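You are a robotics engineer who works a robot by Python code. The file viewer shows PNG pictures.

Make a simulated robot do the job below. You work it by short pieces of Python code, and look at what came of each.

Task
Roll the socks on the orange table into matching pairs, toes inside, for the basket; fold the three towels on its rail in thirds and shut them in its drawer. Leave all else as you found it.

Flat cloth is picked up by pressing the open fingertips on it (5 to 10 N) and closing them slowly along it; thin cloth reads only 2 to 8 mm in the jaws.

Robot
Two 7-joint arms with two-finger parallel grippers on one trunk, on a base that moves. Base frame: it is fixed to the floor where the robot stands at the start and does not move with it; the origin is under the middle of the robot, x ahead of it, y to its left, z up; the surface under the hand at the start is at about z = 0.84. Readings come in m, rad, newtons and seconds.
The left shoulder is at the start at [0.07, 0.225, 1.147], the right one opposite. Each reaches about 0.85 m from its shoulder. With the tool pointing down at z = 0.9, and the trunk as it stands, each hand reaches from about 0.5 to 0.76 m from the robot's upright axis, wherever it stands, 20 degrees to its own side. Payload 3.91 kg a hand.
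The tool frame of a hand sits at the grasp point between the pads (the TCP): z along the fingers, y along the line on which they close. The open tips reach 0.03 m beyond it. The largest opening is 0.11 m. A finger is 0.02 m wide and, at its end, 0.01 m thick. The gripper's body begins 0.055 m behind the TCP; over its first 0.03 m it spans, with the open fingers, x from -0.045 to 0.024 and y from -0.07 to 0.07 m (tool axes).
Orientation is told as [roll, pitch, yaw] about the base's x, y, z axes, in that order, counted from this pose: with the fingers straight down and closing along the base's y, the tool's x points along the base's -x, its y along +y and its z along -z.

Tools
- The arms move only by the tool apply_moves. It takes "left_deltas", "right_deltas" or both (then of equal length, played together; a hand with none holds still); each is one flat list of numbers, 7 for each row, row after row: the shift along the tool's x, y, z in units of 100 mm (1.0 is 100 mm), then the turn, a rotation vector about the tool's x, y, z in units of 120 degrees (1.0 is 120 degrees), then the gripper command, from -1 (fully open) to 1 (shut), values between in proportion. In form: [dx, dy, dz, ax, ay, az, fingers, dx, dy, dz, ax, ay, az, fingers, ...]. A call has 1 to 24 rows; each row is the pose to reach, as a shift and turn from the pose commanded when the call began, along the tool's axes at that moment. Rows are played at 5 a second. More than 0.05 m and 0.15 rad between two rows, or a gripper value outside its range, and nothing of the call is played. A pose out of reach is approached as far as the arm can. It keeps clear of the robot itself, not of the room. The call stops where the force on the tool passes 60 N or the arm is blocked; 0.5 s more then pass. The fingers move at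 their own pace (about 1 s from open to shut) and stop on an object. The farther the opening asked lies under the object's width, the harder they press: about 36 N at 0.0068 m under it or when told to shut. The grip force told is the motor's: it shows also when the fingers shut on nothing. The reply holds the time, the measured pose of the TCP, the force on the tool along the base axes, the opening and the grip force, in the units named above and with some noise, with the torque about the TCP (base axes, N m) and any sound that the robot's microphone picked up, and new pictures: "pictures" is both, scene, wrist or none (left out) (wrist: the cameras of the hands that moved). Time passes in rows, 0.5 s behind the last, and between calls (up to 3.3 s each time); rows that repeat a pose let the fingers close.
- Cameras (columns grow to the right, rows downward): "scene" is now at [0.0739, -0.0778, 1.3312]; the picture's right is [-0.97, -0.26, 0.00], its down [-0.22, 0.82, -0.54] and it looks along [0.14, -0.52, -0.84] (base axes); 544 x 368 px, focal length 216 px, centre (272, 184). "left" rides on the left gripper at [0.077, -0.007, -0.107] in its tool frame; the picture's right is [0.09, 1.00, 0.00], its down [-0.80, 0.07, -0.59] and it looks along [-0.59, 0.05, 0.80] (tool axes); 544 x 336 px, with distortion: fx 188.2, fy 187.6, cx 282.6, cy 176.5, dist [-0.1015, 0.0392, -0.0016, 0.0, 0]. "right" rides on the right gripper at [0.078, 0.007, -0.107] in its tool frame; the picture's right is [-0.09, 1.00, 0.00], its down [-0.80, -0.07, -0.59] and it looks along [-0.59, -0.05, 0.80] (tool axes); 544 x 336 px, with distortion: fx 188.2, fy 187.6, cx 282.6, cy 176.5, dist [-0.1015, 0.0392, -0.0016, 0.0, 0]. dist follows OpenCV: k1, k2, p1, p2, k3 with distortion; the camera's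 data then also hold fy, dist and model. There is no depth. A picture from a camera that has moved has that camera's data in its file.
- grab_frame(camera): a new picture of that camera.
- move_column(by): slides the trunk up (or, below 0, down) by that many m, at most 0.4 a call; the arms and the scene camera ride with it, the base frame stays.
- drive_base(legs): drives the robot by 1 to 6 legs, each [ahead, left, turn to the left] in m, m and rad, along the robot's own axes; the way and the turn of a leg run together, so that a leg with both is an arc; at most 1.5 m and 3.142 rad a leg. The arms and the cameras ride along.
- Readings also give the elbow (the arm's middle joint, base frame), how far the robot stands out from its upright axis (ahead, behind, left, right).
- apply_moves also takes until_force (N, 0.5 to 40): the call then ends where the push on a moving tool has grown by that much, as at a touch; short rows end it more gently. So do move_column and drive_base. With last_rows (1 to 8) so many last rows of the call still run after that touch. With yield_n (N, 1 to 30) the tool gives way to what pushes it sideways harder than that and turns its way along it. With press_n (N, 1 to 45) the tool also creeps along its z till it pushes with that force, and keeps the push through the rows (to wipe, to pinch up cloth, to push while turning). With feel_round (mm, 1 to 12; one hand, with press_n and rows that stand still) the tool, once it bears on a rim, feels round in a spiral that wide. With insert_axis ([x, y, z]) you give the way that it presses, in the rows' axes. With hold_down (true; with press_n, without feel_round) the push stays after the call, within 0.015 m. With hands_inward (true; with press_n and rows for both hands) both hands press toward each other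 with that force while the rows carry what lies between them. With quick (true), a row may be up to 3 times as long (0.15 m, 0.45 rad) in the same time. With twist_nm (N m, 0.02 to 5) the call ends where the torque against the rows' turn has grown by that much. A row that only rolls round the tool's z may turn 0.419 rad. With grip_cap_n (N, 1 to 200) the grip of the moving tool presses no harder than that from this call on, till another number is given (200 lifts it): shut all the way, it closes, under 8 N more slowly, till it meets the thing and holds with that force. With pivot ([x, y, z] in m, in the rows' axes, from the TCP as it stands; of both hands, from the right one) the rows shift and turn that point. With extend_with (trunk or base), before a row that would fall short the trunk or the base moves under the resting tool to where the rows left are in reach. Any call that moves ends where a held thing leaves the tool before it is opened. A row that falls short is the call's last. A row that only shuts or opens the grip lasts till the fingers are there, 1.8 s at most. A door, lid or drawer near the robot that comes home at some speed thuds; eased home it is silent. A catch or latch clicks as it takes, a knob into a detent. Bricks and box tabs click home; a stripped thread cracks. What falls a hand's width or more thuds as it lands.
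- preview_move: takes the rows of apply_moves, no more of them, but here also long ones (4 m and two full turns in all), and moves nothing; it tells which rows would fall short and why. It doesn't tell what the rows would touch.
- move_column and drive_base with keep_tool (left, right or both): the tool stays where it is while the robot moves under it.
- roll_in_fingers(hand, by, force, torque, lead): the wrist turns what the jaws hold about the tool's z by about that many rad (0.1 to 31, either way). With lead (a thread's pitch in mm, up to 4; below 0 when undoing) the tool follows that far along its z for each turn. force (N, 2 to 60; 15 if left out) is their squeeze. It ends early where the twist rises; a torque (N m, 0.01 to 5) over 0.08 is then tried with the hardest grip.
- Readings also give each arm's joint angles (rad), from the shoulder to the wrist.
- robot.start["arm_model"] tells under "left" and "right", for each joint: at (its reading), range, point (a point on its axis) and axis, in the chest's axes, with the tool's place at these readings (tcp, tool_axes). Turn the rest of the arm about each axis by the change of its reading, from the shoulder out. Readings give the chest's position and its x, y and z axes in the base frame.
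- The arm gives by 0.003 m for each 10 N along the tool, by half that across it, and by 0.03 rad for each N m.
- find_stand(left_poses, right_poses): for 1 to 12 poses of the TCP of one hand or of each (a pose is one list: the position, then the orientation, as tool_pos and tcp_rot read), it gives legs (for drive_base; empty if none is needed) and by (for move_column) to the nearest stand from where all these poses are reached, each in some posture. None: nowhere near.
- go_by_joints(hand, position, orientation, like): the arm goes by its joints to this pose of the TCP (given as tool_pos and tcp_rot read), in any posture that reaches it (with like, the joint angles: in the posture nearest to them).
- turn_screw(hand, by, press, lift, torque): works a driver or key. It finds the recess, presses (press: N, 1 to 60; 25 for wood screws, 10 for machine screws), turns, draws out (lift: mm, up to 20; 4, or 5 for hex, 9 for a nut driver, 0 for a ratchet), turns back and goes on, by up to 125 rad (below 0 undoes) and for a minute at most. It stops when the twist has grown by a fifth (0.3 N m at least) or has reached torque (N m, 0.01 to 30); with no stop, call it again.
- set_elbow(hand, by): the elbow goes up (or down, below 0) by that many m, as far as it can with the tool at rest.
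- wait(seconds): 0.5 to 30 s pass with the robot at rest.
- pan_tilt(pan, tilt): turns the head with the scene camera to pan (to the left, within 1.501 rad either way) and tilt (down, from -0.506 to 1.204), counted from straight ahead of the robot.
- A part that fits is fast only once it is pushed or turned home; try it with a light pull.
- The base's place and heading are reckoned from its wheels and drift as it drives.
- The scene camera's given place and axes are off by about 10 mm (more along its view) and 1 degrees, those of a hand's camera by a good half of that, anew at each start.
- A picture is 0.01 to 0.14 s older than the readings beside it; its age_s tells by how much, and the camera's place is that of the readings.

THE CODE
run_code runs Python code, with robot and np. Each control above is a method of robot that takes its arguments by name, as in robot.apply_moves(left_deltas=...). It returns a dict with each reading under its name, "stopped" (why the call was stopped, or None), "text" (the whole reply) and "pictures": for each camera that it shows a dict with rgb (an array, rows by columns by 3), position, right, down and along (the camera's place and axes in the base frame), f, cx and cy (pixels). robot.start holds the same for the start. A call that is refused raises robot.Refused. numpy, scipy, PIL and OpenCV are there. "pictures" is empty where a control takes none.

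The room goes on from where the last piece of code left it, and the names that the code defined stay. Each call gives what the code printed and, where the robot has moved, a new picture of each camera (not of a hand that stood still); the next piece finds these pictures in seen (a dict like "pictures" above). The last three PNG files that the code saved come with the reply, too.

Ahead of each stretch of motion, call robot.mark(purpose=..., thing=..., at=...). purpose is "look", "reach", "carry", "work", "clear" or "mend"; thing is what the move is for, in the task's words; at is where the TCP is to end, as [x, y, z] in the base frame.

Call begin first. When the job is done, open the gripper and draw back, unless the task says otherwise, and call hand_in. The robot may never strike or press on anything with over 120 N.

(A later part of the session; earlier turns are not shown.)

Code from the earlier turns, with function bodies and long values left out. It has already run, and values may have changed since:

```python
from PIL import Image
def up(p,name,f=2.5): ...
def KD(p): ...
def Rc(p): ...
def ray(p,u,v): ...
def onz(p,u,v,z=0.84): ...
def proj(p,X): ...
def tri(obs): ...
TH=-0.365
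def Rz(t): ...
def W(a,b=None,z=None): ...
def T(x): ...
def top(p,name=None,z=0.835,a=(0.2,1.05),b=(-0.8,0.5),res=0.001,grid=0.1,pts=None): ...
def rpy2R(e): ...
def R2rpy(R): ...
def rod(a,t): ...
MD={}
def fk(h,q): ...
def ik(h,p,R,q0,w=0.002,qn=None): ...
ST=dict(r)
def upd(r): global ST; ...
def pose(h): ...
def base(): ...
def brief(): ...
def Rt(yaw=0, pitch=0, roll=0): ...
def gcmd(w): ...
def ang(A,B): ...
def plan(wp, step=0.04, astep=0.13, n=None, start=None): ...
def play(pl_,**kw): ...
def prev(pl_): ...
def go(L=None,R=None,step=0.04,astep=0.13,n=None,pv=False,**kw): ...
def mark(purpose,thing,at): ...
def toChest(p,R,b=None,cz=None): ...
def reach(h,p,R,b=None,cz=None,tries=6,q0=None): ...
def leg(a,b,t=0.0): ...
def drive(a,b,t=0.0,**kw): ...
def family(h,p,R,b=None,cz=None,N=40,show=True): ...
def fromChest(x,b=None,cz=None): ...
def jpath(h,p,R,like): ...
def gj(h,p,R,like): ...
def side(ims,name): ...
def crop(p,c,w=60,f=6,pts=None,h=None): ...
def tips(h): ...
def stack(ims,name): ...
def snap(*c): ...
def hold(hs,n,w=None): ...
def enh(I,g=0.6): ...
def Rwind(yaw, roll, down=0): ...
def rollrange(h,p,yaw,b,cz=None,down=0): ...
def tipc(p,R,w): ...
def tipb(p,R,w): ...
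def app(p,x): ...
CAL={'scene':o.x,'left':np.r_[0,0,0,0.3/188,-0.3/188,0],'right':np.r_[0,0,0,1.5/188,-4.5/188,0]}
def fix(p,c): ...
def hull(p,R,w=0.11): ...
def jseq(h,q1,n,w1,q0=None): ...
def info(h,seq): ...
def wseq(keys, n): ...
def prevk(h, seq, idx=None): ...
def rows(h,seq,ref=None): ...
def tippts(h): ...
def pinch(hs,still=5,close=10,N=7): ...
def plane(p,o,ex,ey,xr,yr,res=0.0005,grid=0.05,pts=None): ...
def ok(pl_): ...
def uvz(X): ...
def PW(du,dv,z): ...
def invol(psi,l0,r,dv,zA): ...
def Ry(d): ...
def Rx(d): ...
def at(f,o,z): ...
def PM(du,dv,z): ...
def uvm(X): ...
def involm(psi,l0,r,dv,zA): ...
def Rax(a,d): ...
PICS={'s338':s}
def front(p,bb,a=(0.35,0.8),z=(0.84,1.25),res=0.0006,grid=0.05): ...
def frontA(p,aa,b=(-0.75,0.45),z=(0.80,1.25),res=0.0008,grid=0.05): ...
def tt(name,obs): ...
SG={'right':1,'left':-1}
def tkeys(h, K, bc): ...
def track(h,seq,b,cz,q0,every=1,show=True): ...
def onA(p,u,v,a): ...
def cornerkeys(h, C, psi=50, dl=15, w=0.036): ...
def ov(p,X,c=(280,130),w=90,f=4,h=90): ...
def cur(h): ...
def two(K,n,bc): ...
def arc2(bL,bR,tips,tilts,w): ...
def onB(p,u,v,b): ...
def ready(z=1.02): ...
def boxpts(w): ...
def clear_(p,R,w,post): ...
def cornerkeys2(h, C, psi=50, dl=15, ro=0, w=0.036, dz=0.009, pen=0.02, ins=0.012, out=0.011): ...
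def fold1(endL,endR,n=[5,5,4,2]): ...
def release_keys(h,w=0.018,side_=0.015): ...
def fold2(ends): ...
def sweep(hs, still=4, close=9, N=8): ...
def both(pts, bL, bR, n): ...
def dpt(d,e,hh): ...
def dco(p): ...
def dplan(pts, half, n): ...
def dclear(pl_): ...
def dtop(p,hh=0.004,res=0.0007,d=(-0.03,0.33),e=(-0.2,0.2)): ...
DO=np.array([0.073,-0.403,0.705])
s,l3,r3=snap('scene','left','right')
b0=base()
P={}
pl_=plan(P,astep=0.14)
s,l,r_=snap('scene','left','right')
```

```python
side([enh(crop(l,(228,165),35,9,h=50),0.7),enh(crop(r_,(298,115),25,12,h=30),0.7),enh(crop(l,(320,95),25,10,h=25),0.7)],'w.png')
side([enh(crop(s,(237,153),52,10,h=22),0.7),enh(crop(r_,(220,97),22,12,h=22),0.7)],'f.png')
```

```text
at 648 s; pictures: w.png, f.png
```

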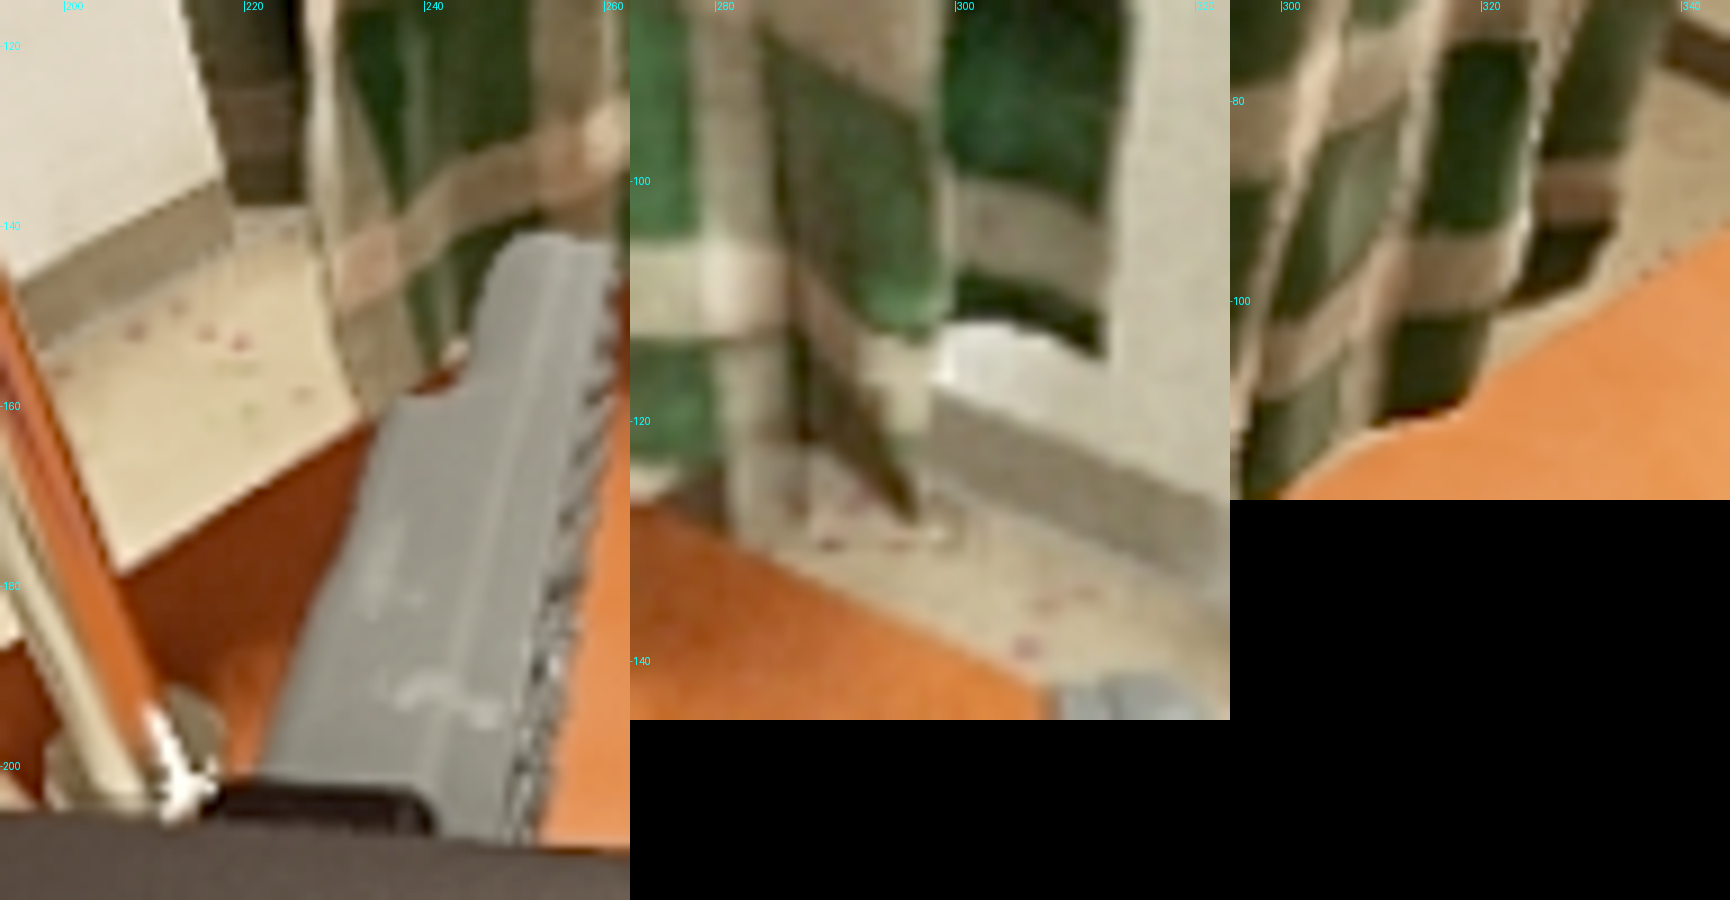

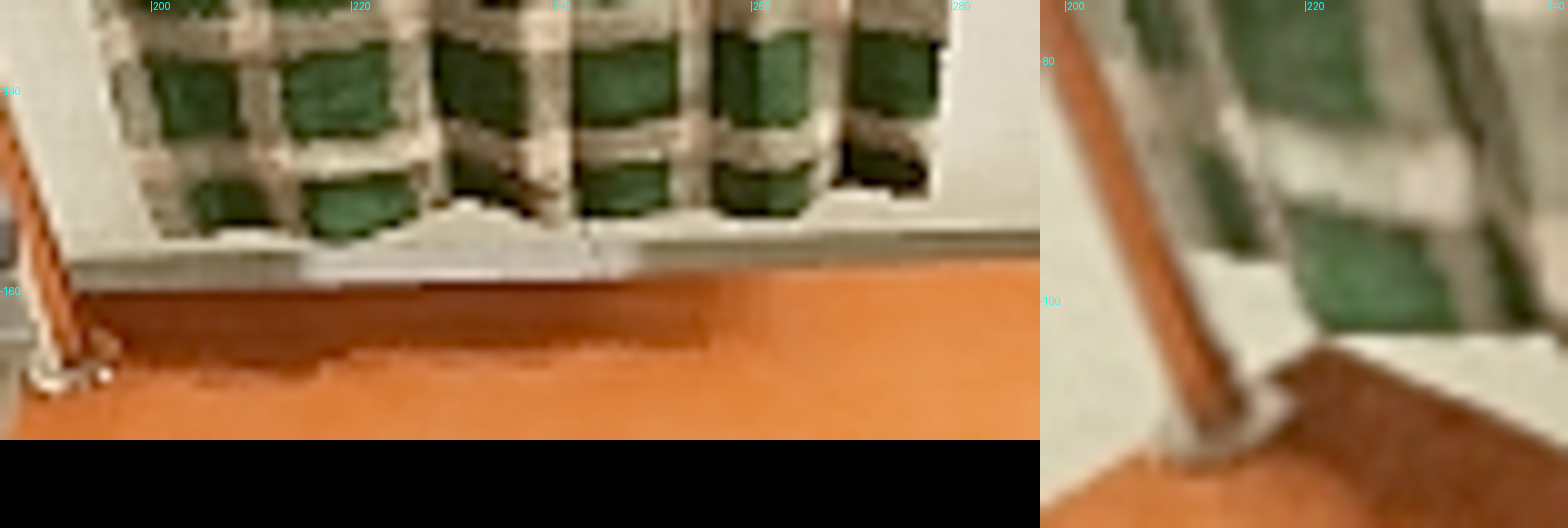

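```python
import inspect
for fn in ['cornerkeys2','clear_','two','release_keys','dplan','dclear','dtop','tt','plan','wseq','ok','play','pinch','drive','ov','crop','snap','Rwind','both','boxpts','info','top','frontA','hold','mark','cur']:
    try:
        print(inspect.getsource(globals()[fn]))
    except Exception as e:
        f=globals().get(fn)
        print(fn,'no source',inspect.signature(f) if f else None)
```

```text
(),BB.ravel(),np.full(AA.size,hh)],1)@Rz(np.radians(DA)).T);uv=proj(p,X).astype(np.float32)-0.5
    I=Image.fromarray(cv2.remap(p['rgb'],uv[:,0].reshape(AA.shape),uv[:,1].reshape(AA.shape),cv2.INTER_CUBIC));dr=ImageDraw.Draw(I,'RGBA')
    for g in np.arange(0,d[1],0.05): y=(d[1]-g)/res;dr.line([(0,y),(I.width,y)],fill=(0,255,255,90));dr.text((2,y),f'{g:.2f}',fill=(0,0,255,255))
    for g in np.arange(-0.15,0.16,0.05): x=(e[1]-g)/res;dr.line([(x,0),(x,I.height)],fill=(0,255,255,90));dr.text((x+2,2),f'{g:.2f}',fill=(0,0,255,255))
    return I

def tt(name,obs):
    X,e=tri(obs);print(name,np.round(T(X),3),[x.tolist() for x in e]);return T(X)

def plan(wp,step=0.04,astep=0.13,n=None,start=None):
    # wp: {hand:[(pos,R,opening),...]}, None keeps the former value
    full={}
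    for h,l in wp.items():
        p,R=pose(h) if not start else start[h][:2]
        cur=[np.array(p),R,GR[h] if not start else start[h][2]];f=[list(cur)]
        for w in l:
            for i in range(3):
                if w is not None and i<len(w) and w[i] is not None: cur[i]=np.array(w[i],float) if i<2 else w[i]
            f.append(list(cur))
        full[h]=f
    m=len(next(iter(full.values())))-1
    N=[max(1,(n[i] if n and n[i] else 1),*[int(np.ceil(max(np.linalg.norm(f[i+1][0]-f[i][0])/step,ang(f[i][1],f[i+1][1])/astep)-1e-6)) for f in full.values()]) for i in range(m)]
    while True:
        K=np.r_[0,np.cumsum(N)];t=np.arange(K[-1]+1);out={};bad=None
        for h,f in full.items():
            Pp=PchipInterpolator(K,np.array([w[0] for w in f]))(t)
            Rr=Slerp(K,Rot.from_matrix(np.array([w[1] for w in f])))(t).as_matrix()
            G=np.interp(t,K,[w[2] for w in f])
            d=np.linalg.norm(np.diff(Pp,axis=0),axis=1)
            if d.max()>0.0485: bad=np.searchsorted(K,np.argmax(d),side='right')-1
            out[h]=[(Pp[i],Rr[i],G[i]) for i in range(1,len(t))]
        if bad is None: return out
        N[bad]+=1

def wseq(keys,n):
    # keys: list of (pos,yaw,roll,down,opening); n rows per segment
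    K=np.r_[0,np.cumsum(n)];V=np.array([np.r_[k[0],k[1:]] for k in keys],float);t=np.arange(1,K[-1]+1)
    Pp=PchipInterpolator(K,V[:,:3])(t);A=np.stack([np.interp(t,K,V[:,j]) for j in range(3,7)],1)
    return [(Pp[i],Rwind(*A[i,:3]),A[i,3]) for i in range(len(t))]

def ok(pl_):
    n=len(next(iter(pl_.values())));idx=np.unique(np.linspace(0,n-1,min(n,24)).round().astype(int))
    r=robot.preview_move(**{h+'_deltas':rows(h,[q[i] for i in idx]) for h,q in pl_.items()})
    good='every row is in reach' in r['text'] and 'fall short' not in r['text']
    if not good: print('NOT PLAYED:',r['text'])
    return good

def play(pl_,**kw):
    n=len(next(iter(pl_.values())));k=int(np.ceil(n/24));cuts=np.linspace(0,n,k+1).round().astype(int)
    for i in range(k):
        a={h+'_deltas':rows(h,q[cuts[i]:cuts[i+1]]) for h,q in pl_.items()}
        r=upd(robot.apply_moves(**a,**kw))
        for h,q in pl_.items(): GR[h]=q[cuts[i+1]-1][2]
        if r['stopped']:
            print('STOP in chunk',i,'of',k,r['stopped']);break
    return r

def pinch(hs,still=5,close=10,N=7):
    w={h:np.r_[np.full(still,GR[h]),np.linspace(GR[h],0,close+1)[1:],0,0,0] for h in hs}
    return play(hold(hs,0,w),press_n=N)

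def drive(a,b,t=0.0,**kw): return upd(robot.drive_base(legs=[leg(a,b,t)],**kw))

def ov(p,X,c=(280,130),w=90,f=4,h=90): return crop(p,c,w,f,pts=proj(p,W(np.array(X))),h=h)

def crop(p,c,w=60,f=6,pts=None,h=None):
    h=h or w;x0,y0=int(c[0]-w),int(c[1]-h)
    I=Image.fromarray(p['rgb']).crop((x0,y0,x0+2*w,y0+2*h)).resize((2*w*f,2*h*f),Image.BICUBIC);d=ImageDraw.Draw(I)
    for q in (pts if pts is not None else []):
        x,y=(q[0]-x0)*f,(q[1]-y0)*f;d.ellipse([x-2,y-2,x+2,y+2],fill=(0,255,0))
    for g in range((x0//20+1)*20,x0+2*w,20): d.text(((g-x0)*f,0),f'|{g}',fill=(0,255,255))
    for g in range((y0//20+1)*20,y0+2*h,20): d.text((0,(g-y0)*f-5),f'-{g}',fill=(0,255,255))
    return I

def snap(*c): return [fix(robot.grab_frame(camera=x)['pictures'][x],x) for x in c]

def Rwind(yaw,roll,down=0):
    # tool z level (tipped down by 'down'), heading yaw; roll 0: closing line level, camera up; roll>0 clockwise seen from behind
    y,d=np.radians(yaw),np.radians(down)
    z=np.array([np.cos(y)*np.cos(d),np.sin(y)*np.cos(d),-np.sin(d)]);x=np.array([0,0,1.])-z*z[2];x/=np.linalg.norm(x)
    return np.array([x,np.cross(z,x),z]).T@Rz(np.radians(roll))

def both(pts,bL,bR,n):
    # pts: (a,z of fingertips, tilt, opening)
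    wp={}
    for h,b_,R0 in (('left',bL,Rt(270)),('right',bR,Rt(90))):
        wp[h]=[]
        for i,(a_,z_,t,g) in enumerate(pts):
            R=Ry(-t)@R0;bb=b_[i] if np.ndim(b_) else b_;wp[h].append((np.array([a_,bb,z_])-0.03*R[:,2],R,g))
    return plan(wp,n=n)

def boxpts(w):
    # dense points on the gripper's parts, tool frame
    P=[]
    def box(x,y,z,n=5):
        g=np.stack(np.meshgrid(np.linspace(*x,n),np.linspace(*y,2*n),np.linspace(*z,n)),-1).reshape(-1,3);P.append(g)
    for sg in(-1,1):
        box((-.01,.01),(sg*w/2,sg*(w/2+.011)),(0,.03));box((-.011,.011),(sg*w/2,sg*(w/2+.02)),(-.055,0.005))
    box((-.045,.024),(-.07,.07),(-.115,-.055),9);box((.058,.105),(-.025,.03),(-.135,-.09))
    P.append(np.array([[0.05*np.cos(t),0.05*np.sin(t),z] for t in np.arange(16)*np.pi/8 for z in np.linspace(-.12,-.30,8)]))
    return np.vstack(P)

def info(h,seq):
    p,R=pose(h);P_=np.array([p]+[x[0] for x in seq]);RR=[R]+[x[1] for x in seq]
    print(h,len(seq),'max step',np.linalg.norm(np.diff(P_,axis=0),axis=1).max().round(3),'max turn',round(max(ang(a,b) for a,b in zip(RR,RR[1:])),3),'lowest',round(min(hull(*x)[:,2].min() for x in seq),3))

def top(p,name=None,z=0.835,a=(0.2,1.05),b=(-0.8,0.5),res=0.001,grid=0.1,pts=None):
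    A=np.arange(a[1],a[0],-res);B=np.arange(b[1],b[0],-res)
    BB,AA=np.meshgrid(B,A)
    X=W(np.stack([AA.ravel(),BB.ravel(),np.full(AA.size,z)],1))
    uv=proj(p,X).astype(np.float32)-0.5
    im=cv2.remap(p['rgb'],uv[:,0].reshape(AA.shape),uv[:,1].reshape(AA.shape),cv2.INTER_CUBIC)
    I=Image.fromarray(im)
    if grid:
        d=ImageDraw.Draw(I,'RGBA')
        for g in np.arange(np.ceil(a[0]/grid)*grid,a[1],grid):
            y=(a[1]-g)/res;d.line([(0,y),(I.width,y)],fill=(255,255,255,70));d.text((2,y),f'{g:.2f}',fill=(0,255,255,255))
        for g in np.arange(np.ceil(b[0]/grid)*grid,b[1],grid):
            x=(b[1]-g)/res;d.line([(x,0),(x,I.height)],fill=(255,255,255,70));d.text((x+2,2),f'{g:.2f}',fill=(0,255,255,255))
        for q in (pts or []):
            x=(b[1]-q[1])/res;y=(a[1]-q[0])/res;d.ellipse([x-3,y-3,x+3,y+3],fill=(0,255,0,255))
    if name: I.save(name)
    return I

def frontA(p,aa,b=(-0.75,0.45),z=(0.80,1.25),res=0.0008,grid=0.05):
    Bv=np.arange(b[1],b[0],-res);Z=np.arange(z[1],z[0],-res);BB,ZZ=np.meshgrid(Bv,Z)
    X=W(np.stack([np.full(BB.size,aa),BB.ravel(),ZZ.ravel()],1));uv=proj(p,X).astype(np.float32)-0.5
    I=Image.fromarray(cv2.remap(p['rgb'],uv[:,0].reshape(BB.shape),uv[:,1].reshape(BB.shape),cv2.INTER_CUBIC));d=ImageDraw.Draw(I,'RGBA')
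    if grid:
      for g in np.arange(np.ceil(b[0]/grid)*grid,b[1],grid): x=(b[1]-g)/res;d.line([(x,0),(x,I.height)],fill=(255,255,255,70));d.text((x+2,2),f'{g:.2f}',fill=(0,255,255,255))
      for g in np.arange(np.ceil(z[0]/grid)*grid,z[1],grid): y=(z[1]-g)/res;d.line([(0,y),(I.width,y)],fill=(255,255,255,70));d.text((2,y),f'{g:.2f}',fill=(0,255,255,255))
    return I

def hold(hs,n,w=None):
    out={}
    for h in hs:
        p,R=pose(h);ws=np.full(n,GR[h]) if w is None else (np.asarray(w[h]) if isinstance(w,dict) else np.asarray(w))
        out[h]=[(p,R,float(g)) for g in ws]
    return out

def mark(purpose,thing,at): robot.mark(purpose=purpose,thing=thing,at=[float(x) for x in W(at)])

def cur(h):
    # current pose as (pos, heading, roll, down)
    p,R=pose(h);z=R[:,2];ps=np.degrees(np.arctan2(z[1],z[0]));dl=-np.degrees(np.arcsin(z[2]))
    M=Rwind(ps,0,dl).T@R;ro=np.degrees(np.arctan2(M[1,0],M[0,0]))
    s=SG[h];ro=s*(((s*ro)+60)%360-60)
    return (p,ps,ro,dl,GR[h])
at 648 s; pictures: none, as the robot has not moved
```

```python
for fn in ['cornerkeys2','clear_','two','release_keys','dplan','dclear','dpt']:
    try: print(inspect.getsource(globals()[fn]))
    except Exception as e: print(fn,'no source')
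CL=tt('FL',[(l,233.5,161.5),(s,200.7,154.7),(r_,210.5,95.5)])
CR=tt('FR',[(r_,297,129),(s,277.5,150.5),(l,333,96)])
PF=tt('post',[(l,208,200),(s,192.5,167),(r_,213,110)])
side([crop(l,(260,130),90,4),crop(r_,(270,110),90,4)]).save('a.png')
crop(s,(240,130),70,6).save('b.png')
```

```text
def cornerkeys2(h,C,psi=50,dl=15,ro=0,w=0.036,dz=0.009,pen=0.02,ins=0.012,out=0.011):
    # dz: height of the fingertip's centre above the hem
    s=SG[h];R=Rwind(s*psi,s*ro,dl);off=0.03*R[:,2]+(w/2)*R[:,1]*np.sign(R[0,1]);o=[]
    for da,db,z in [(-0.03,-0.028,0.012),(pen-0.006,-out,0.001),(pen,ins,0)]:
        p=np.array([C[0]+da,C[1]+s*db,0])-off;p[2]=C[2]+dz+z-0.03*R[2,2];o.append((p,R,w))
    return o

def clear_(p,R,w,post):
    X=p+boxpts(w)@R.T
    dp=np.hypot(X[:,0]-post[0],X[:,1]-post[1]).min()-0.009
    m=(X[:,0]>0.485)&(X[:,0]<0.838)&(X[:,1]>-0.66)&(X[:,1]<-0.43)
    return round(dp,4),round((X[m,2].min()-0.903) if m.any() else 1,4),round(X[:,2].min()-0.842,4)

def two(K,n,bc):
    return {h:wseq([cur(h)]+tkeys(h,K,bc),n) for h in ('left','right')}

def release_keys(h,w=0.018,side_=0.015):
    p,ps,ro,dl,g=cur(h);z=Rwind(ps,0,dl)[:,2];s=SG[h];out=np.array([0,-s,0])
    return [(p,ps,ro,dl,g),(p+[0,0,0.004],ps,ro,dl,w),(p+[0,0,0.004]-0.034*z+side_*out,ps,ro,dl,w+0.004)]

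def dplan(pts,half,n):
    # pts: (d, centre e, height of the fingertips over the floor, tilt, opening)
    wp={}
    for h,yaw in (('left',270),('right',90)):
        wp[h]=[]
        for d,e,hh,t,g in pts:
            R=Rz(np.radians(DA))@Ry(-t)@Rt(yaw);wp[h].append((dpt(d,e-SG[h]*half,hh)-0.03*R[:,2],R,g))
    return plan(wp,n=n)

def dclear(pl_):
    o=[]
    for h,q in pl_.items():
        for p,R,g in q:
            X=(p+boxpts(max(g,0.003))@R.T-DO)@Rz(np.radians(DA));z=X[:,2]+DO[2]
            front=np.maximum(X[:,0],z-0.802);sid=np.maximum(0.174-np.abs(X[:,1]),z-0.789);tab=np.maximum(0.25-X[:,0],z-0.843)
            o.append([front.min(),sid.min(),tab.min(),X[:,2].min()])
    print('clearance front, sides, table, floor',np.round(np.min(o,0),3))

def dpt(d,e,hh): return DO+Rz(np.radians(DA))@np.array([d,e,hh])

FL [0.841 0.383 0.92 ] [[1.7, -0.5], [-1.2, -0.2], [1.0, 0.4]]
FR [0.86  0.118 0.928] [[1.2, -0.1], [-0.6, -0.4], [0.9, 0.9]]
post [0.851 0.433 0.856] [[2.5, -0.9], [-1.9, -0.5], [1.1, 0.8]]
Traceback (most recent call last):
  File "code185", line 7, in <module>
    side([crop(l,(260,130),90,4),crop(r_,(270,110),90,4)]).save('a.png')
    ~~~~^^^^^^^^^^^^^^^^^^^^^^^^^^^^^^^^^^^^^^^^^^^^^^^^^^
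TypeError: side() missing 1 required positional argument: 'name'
at 648 s; pictures: none, as the robot has not moved
```

```python
print(TH,MD,CAL)
pts=np.array([CL,CR,PF])
side([crop(l,(260,140),90,4,pts=proj(l,W(pts))),crop(r_,(270,110),90,4,pts=proj(r_,W(pts)))],'a.png')
crop(s,(240,130),70,6,pts=proj(s,W(pts))).save('b.png')
Image.fromarray(s['rgb']).resize((1088,736),Image.BICUBIC).save('c.png')
```

```text
-0.365 {'left': {'at': array([ 2.5312, -0.1628, -2.2087,  1.8809, -0.5145,  0.6836, -2.6035]), 'ax': array([[ 0.    , -1.    ,  0.0021],
       [-0.821 ,  0.0012,  0.5709],
       [-0.5633,  0.1604, -0.8105],
       [ 0.7147,  0.5868, -0.3806],
       [-0.663 ,  0.395 , -0.6359],
       [ 0.5125,  0.8587, -0.001 ],
       [-0.0043,  0.0038,  1.    ]]), 'pt': array([[ 0.0668,  0.1574,  0.    ],
       [ 0.0668,  0.2274, -0.0001],
       [ 0.1175,  0.213 ,  0.0728],
       [ 0.2441,  0.1635,  0.2341],
       [ 0.3209, -0.0459,  0.0555],
       [ 0.3618, -0.0704, -0.0024],
       [ 0.362 , -0.0706, -0.0573]]), 'tcp': array([ 0.3626, -0.0711, -0.1923]), 'R': array([[-1.    ,  0.    ,  0.0043],
       [-0.    ,  1.    , -0.0038],
       [-0.0043, -0.0038, -1.    ]]), 'rg': array([[-1.1519,  2.9671],
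       [-0.4014,  2.5656],
       [-2.5656,  2.5656],
       [ 0.0349,  2.5133],
       [-1.4661,  1.4661],
       [-2.0071,  2.0071],
       [-3.002 ,  3.002 ]])}, 'right': {'at': array([ 0.0429,  1.9193,  0.034 ,  2.4536, -1.3453,  0.2765,  2.4845]), 'ax': array([[ 0.    , -1.    ,  0.0021],
       [-0.999 , -0.0001, -0.0458],
       [-0.0156, -0.9392,  0.3431],
       [-0.0771,  0.3433,  0.9361],
       [ 0.7601, -0.5873,  0.278 ],
       [ 0.6116,  0.7912, -0.0009],
       [ 0.0036, -0.0039, -1.    ]]), 'pt': array([[ 0.0668, -0.1526,  0.0007],
       [ 0.0668, -0.2226,  0.0009],
       [ 0.0654, -0.3071,  0.0317],
       [ 0.082 , -0.5041,  0.1053],
       [ 0.2811, -0.3069,  0.0494],
       [ 0.2976, -0.3197, -0.0226],
       [ 0.2978, -0.3199, -0.0776]]), 'tcp': array([ 0.2983, -0.3205, -0.2126]), 'R': array([[-1.    ,  0.0009,  0.0036],
       [ 0.0009,  1.    , -0.0039],
       [-0.0036, -0.0039, -1.    ]]), 'rg': array([[-1.1519,  2.9671],
       [-0.4014,  2.5656],
       [-2.5656,  2.5656],
       [ 0.0349,  2.5133],
       [-1.4661,  1.4661],
       [-2.0071,  2.0071],
       [-3.002 ,  3.002 ]])}} {'scene': array([ 0.0036,  0.0023,  0.016 , -0.0053,  0.0011, -0.009 ]), 'left': array([ 0.    ,  0.    ,  0.    ,  0.0016, -0.0016,  0.    ]), 'right': array([ 0.    ,  0.    ,  0.    ,  0.008 , -0.0239,  0.    ])}
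at 648 s; pictures: a.png, b.png, c.png
```

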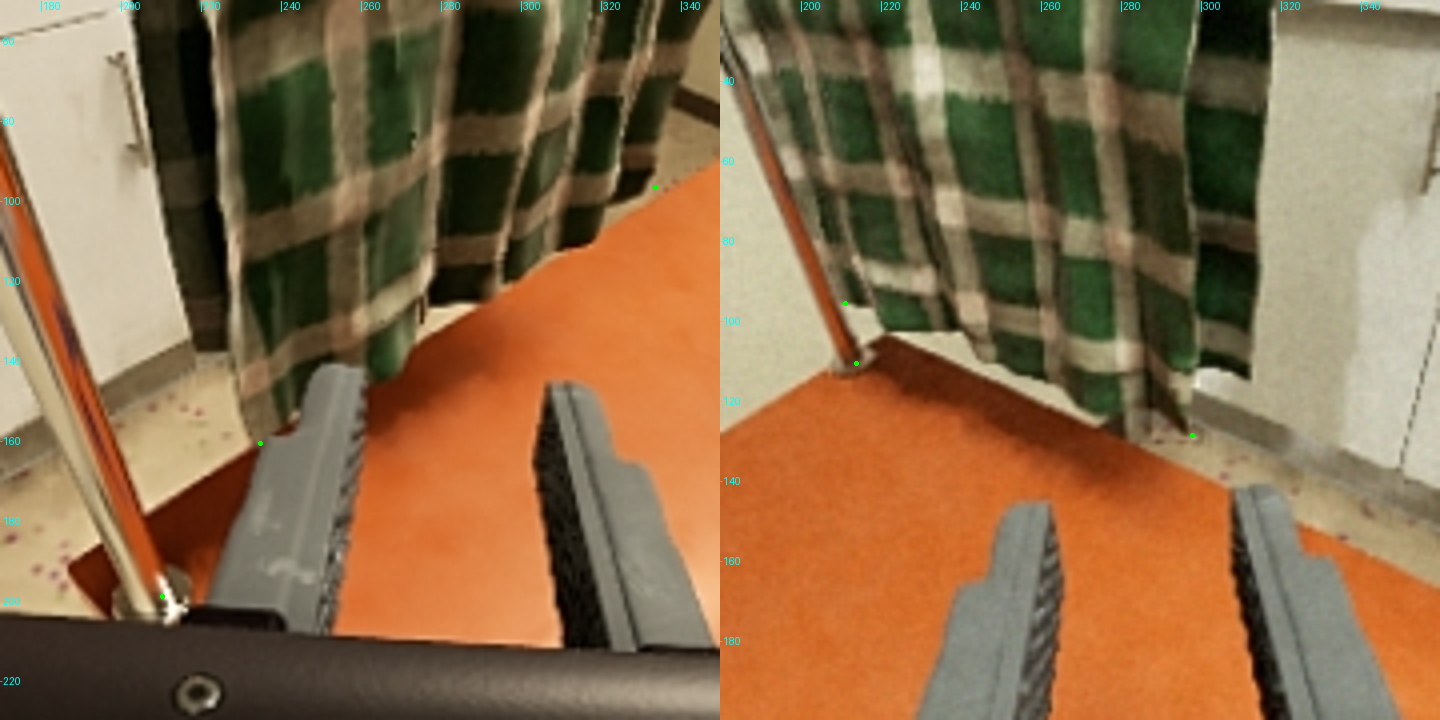

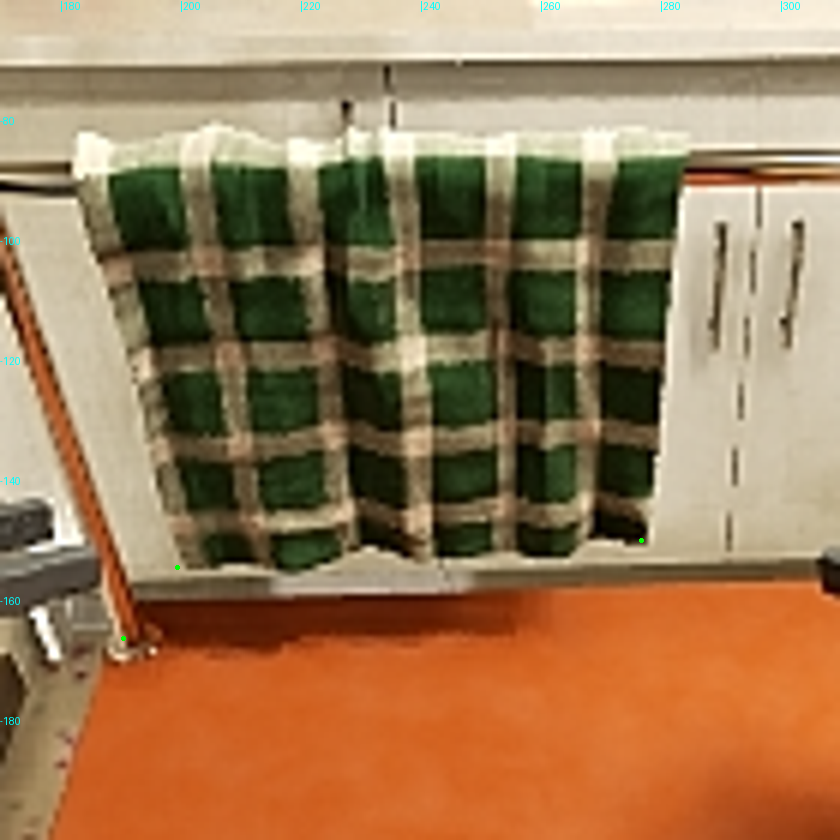

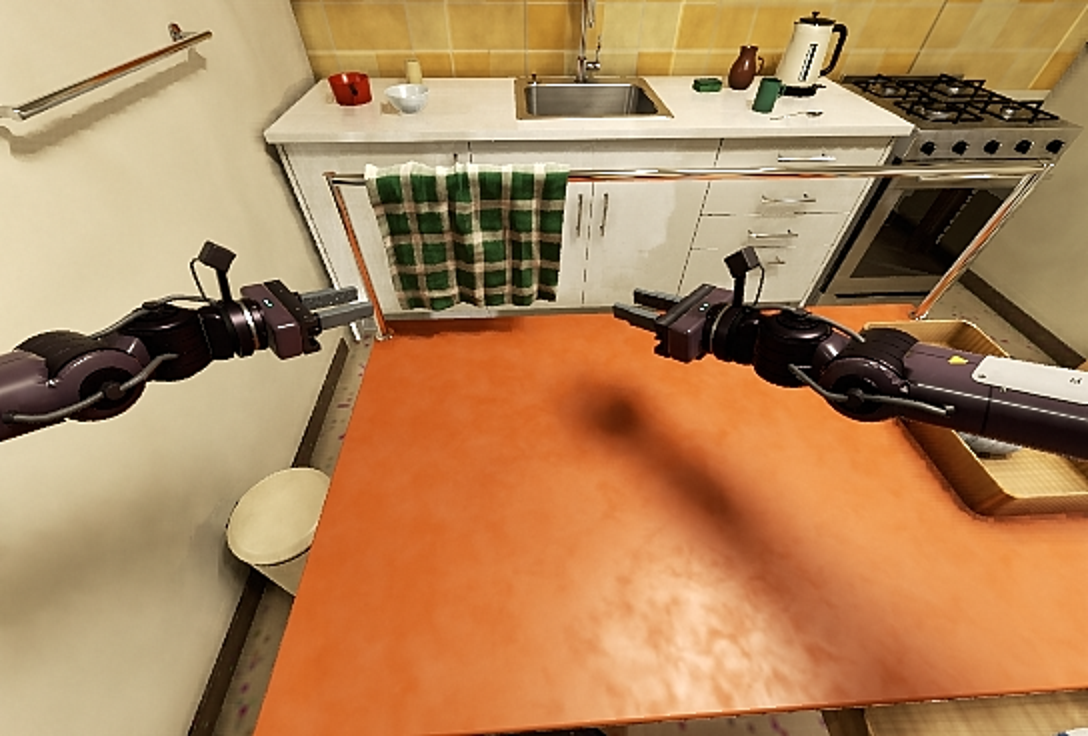

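```python
top(s,'a.png',z=0.842,a=(0.2,1.05),b=(-0.75,0.6),res=0.0012)
print(onz(s,192.5,167,0.848), T(onz(s,192.5,167,0.848)) if True else None)
print(base())
for h in ('left','right'): print(cur(h))
print(ST['text'] if 'text' in ST else ST.keys())
```

```text
[0.9548 0.0958 0.848 ] [0.8577 0.4303 0.848 ]
[ 0.1052  0.1431 -0.002 ]
(array([0.7256, 0.41  , 1.0193]), np.float64(-45.1154699524308), np.float64(0.07737490333671815), np.float64(15.114222738710673), np.float64(0.036))
(array([0.724 , 0.0022, 1.0204]), np.float64(44.986892388833986), np.float64(-0.18422098229443407), np.float64(14.998719277265172), np.float64(0.036))
clock: 648.2
left_tool_pos: [0.8242, 0.124, 1.0193]
left_tcp_rot: [-0.005, 1.307, 1.984]
left_force: [-2.0, 1.2, -2.2]
left_ft_torque: [-0.02, -0.2, -0.02]
left_opening: 0.0352
left_grip_force: 0.0
left_joint angles: [1.73, 1.29, -2.126, 1.688, 0.12, 0.382, -1.686]
left_elbow: [0.488, 0.507, 1.204]
right_tool_pos: [0.6771, -0.2564, 1.0204]
right_tcp_rot: [0.012, 1.309, -2.709]
right_force: [1.1, -2.0, -3.0]
right_ft_torque: [0.63, -0.09, 0.49]
right_opening: 0.035
right_grip_force: 0.2
right_joint angles: [1.714, 1.059, -2.129, 1.826, 0.176, 0.038, -1.625]
right_elbow: [0.191, -0.437, 1.212]
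trunk travel left (down, up): [-0.694, 0.246]
robot x, y, heading: [0.1493, 0.0961, -0.367]
stands out: [0.66, 0.26, 0.58, 0.55]
chest position: [0.1519, 0.0919, 1.1989]
chest axes: [[0.9335, -0.3585, -0.0044], [0.3585, 0.9335, -0.0008], [0.0043, -0.0008, 1.0]]
head pan, tilt: [0.0, 0.801]
at 648 s; pictures: a.png
```

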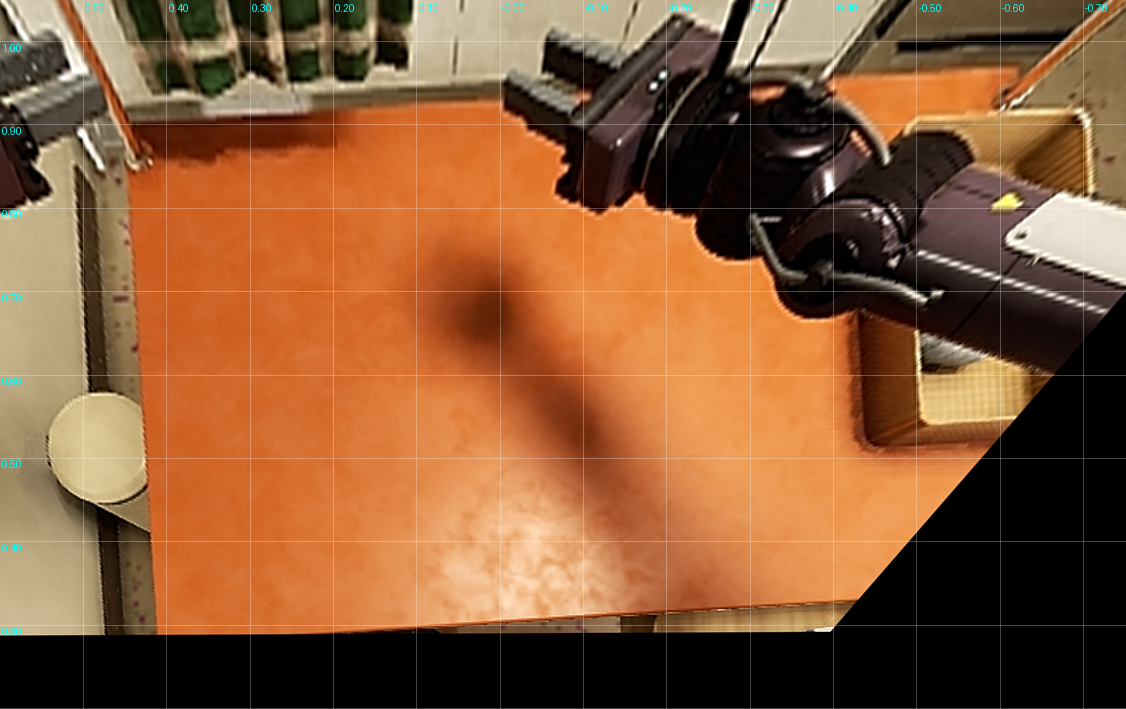

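```python
TH_old=TH;TH=TH_old+np.radians(3.4)
DO=np.r_[(Rz(np.radians(-2.2))@DO)[:2],0.705];DA=0.0
print(base(),DO)
CL=tt('FL',[(l,233.5,161.5),(s,200.7,154.7),(r_,210.5,95.5)])
CR=tt('FR',[(r_,297,129),(s,277.5,150.5),(l,333,96)])
PF=tt('post',[(l,208,200),(s,192.5,167),(r_,213,110)])
CL2=tt('FL hands',[(l,233.5,161.5),(r_,210.5,95.5)])
CR2=tt('FR hands',[(r_,297,129),(l,333,96)])
PF2=tt('post hands',[(l,208,200),(r_,213,110)])
top(s,'a.png',z=0.842,a=(0.2,1.05),b=(-0.75,0.6),res=0.0012)
side([enh(crop(l,(280,125),65,6,h=50)),enh(crop(r_,(265,110),65,6,h=50))],'b.png')
for h in ('left','right'): print(cur(h))
```

```text
[ 0.1135  0.1366 -0.0613] [ 0.0575 -0.4055  0.705 ]
FL [0.863 0.333 0.92 ] [[1.7, -0.5], [-1.2, -0.2], [1.0, 0.4]]
FR [0.865 0.067 0.928] [[1.2, -0.1], [-0.6, -0.4], [0.9, 0.9]]
post [0.876 0.382 0.856] [[2.5, -0.9], [-1.9, -0.5], [1.1, 0.8]]
FL hands [0.862 0.336 0.921] [[0.1, 0.3], [0.1, -0.2]]
FR hands [0.866 0.069 0.929] [[0.5, -0.9], [0.3, 0.8]]
post hands [0.876 0.386 0.858] [[0.1, 0.2], [0.1, -0.1]]
(array([0.7487, 0.3663, 1.0193]), np.float64(-48.515469952430806), np.float64(0.07737490333671815), np.float64(15.114222738710673), np.float64(0.036))
(array([ 0.7229, -0.0408,  1.0204]), np.float64(41.58689238883399), np.float64(-0.18422098229444117), np.float64(14.998719277265172), np.float64(0.036))
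at 648 s; pictures: a.png, b.png
```

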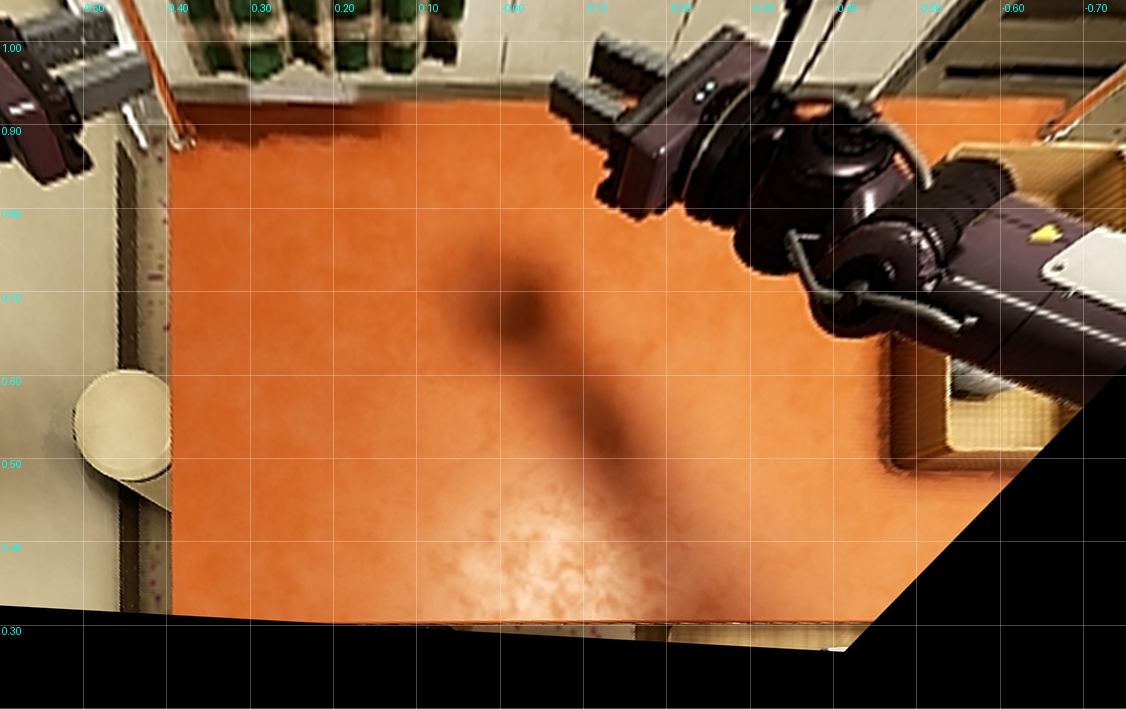

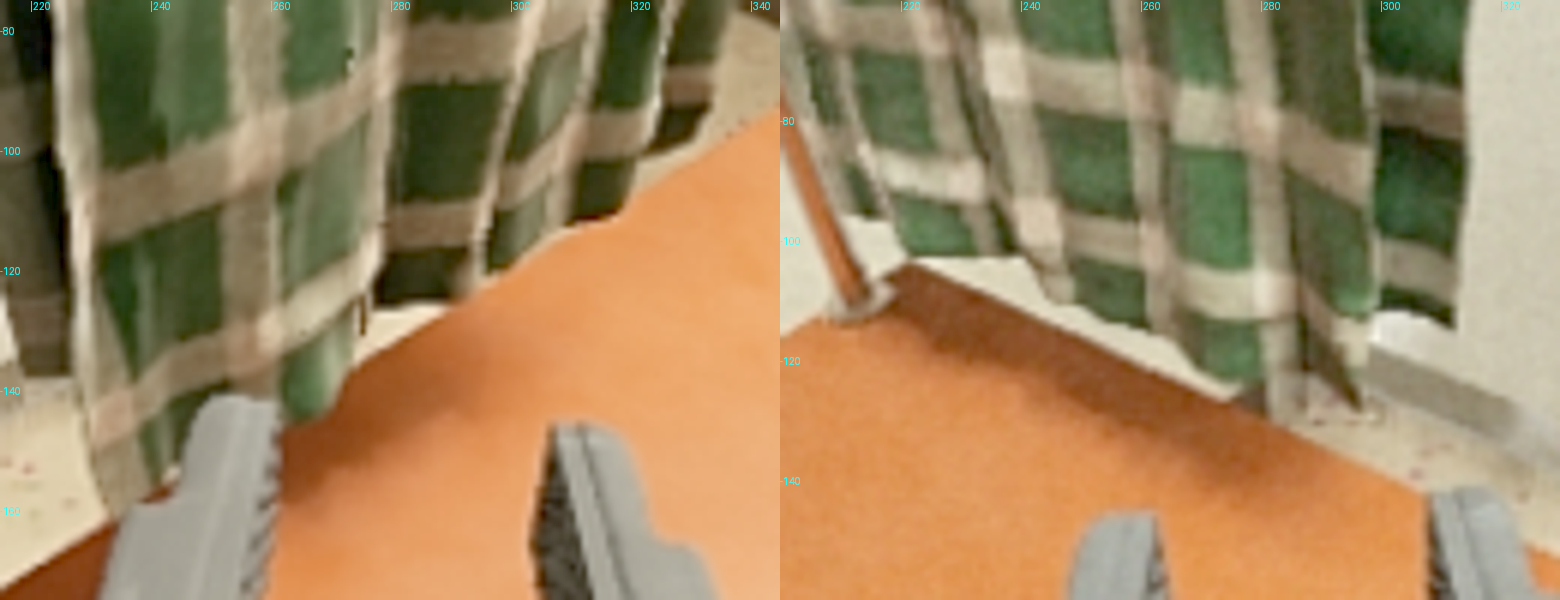

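```python
CL=np.array([0.862,0.335,0.921]);CR=np.array([0.866,0.069,0.929]);post=np.array([0.876,0.385])
tt('R stripe',[(r_,282,128.5),(l,317.5,110),(s,267.5,151.5)])
tt('L 2nd',[(r_,221,102.5),(l,262,145.5),(s,214.5,154.5)])
print('back L',[np.round(T(onA(l,218.5,138,a_)),3) if False else np.round(onA(l,218.5,138,a_),3) for a_ in (0.89,0.90,0.91)])
print('back R',[np.round(onA(r_,312.5,115,a_),3) for a_ in (0.89,0.90,0.91)])
for prm in [(40,20,0,0.032,0.010,0.016,0.014,0.009),(40,25,5,0.032,0.012,0.018,0.014,0.009),(45,17,0,0.032,0.010,0.016,0.014,0.009),(36,18,0,0.032,0.010,0.016,0.014,0.009),(48,17,0,0.034,0.009,0.016,0.013,0.012)]:
    k=cornerkeys2('left',CL,*prm);print(prm,[clear_(*x,post) for x in k])
```

```text
R stripe [0.873 0.106 0.911] [[2.9, -1.0], [1.6, -1.5], [-1.7, 1.5]]
L 2nd [0.858 0.282 0.921] [[0.7, -0.9], [1.0, 0.6], [-0.3, 0.3]]
back L [array([0.89 , 0.336, 0.948]), array([0.9  , 0.331, 0.939]), array([0.91 , 0.326, 0.93 ])]
back R [array([0.89 , 0.056, 0.946]), array([0.9  , 0.063, 0.938]), array([0.91, 0.07, 0.93])]
(40, 20, 0, 0.032, 0.01, 0.016, 0.014, 0.009) [(np.float64(0.0288), 1, np.float64(0.0878)), (np.float64(0.005), 1, np.float64(0.0768)), (np.float64(0.0188), 1, np.float64(0.0758))]
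(40, 25, 5, 0.032, 0.012, 0.018, 0.014, 0.009) [(np.float64(0.0278), 1, np.float64(0.0918)), (np.float64(0.0038), 1, np.float64(0.0808)), (np.float64(0.0154), 1, np.float64(0.0798))]
(45, 17, 0, 0.032, 0.01, 0.016, 0.014, 0.009) [(np.float64(0.0288), 1, np.float64(0.0828)), (np.float64(0.0028), 1, np.float64(0.0718)), (np.float64(0.015), 1, np.float64(0.0708))]
(36, 18, 0, 0.032, 0.01, 0.016, 0.014, 0.009) [(np.float64(0.0291), 1, np.float64(0.0845)), (np.float64(0.0065), 1, np.float64(0.0735)), (np.float64(0.0216), 1, np.float64(0.0725))]
(48, 17, 0, 0.034, 0.009, 0.016, 0.013, 0.012) [(np.float64(0.0288), 1, np.float64(0.0818)), (np.float64(-0.0006), 1, np.float64(0.0708)), (np.float64(0.0117), 1, np.float64(0.0698))]
at 648 s; pictures: none, as the robot has not moved
```

```python
prmL=(37,18,0,0.032,0.010,0.017,0.014,0.007);prmR=(46,17,0,0.034,0.010,0.018,0.013,0.011)
kL=cornerkeys2('left',CL,*prmL);kR=cornerkeys2('right',CR,*prmR)
print([clear_(*x,post) for x in kL]);print(kL[0][0],kR[0][0])
pl_=plan({'left':[kL[0]],'right':[kR[0]]},n=[5])
print(min(clear_(*x,post)[0] for x in pl_['left']))
if ok(pl_):
    mark('reach','green towel',kL[0][0])
    r=play(pl_);brief()
    s1,l1,r1=snap('scene','left','right');PICS['v']=(s1,l1,r1)
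    side([ov(l1,[CL],(280,130),70,5,70),ov(r1,[CR],(280,130),70,5,70)],'a.png')
```

```text
[(np.float64(0.029), 1, np.float64(0.0845)), (np.float64(0.0071), 1, np.float64(0.0735)), (np.float64(0.0203), 1, np.float64(0.0725))]
[0.7996 0.3674 0.9523] [0.8038 0.0322 0.9598]
0.029
t 650.2 stopped None base [ 0.1135  0.1367 -0.0613] chest z 1.1989
left [0.7992 0.3674 0.9524] rpy [ -0.1  71.8 142.8] F [ 0.3  0.2 -2.9] open 0.0321 grip 0.1 q [1.548, 1.103, -2.098, 1.522, 0.232, 0.157, -1.609] elb [0.36 0.6  1.19]
right [0.8039 0.0315 0.9594] rpy [  -0.2   73.1 -134.1] F [ 1.  -2.9 -4.4] open 0.035 grip 0.1 q [1.518, 0.654, -2.051, 1.37, 0.225, 0.133, -1.553] elb [ 0.41 -0.28  1.18]
  >> left joints allow a turn about the tool's z of: [1.571, -6.283]
  >> right joints allow a turn about the tool's z of: [6.109, -1.745]
at 650 s; pictures: scene, right, left, a.png
```

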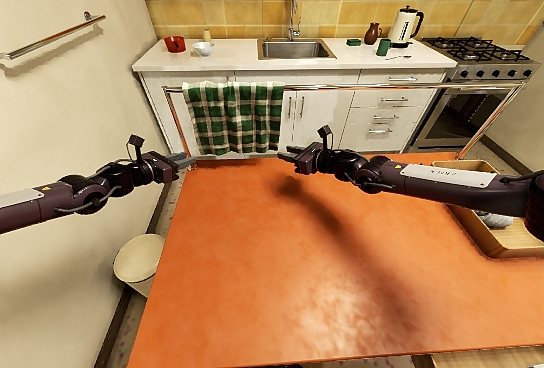

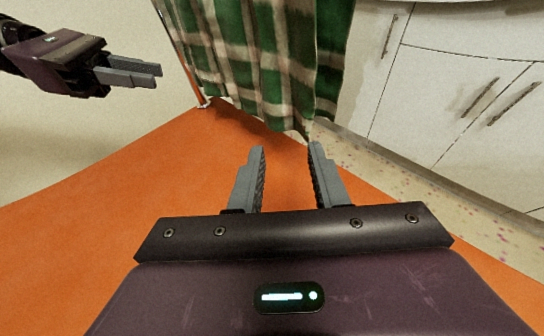

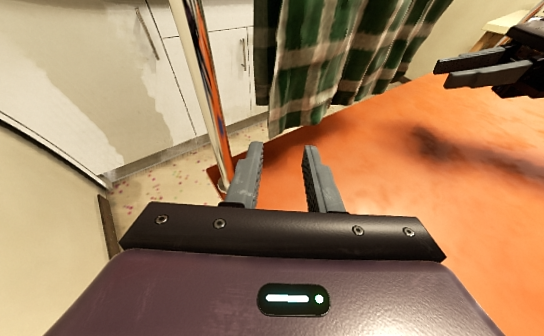

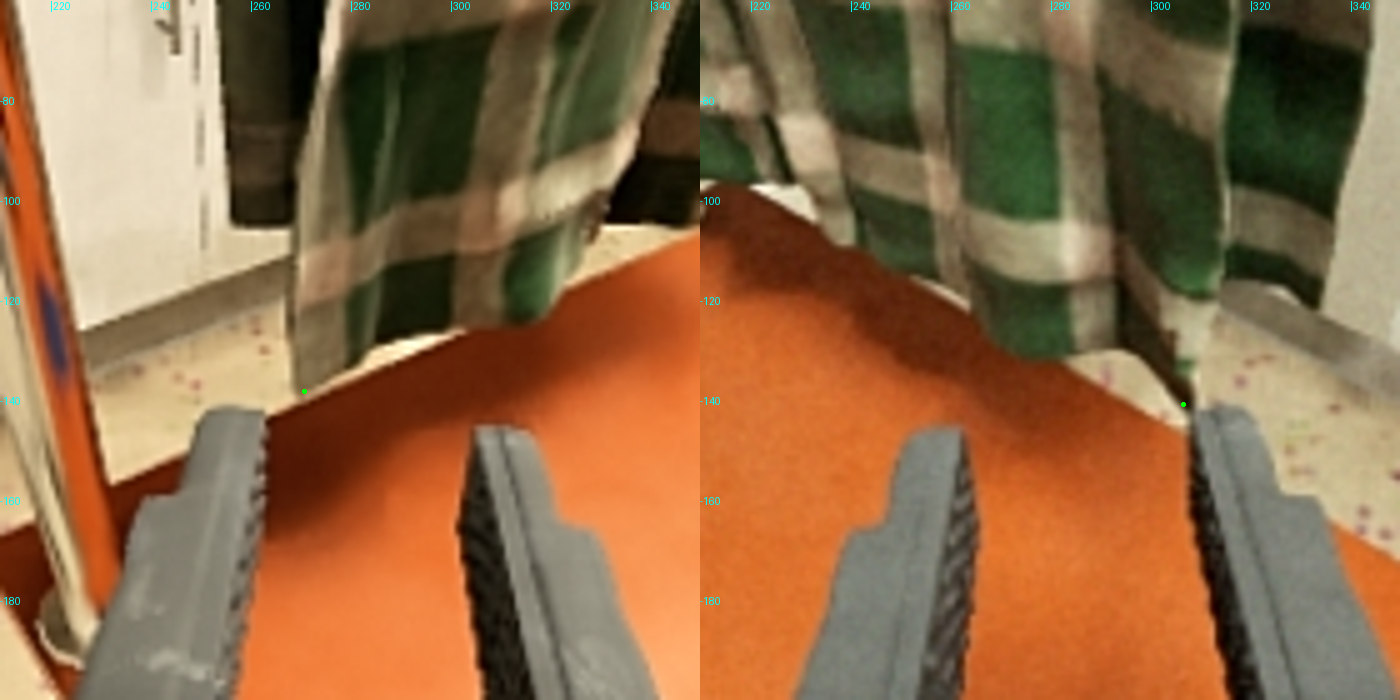

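```python
tt('FL',[(l,233.5,161.5),(r_,210.5,95.5),(l1,269.5,138.5)])
tt('FR',[(r_,297,129),(l,333,96),(r1,308,141.5)])
tt('FR r only',[(r_,297,129),(r1,308,141.5)])
tt('R cross',[(r_,281,108.5),(r1,286,109),(s,267.5,145)])
tt('R stripe',[(r_,282,123.5),(r1,288,130),(s,267.5,150)])
tt('R back',[(r_,312.5,115),(r1,333.5,121.5)])
tt('L back',[(l,218.5,138),(l1,256,104.5)])
tt('L stripe',[(l,257,133),(l1,306,103),(s,212.5,147)])
tt('post',[(l,208,200),(r_,213,110),(l1,226,185)])
side([enh(crop(l1,(390,70),40,8,h=40)),enh(crop(r1,(300,115),40,8,h=40))],'a.png')
```

```text
FL [0.862 0.336 0.921] [[-0.1, 0.4], [0.1, -0.2], [0.4, -0.0]]
FR [0.866 0.068 0.929] [[1.0, -0.8], [0.3, 0.7], [-0.9, -0.2]]
FR r only [0.872 0.074 0.921] [[0.8, -0.0], [-1.2, -0.0]]
R cross [0.866 0.1   0.954] [[1.3, 1.1], [-2.7, 1.2], [-0.2, -0.9]]
R stripe [0.865 0.1   0.928] [[1.8, -0.8], [-2.4, 0.2], [0.0, 0.3]]
R back [0.883 0.051 0.952] [[0.3, -0.2], [-0.6, 0.4]]
L back [0.899 0.331 0.939] [[0.4, 0.1], [-0.5, -0.2]]
L stripe [0.869 0.285 0.944] [[-0.6, -1.1], [0.4, 0.1], [-0.1, 0.5]]
post [0.876 0.388 0.857] [[-1.1, 0.8], [0.1, -0.1], [1.7, -0.5]]
at 650 s; pictures: a.png
```

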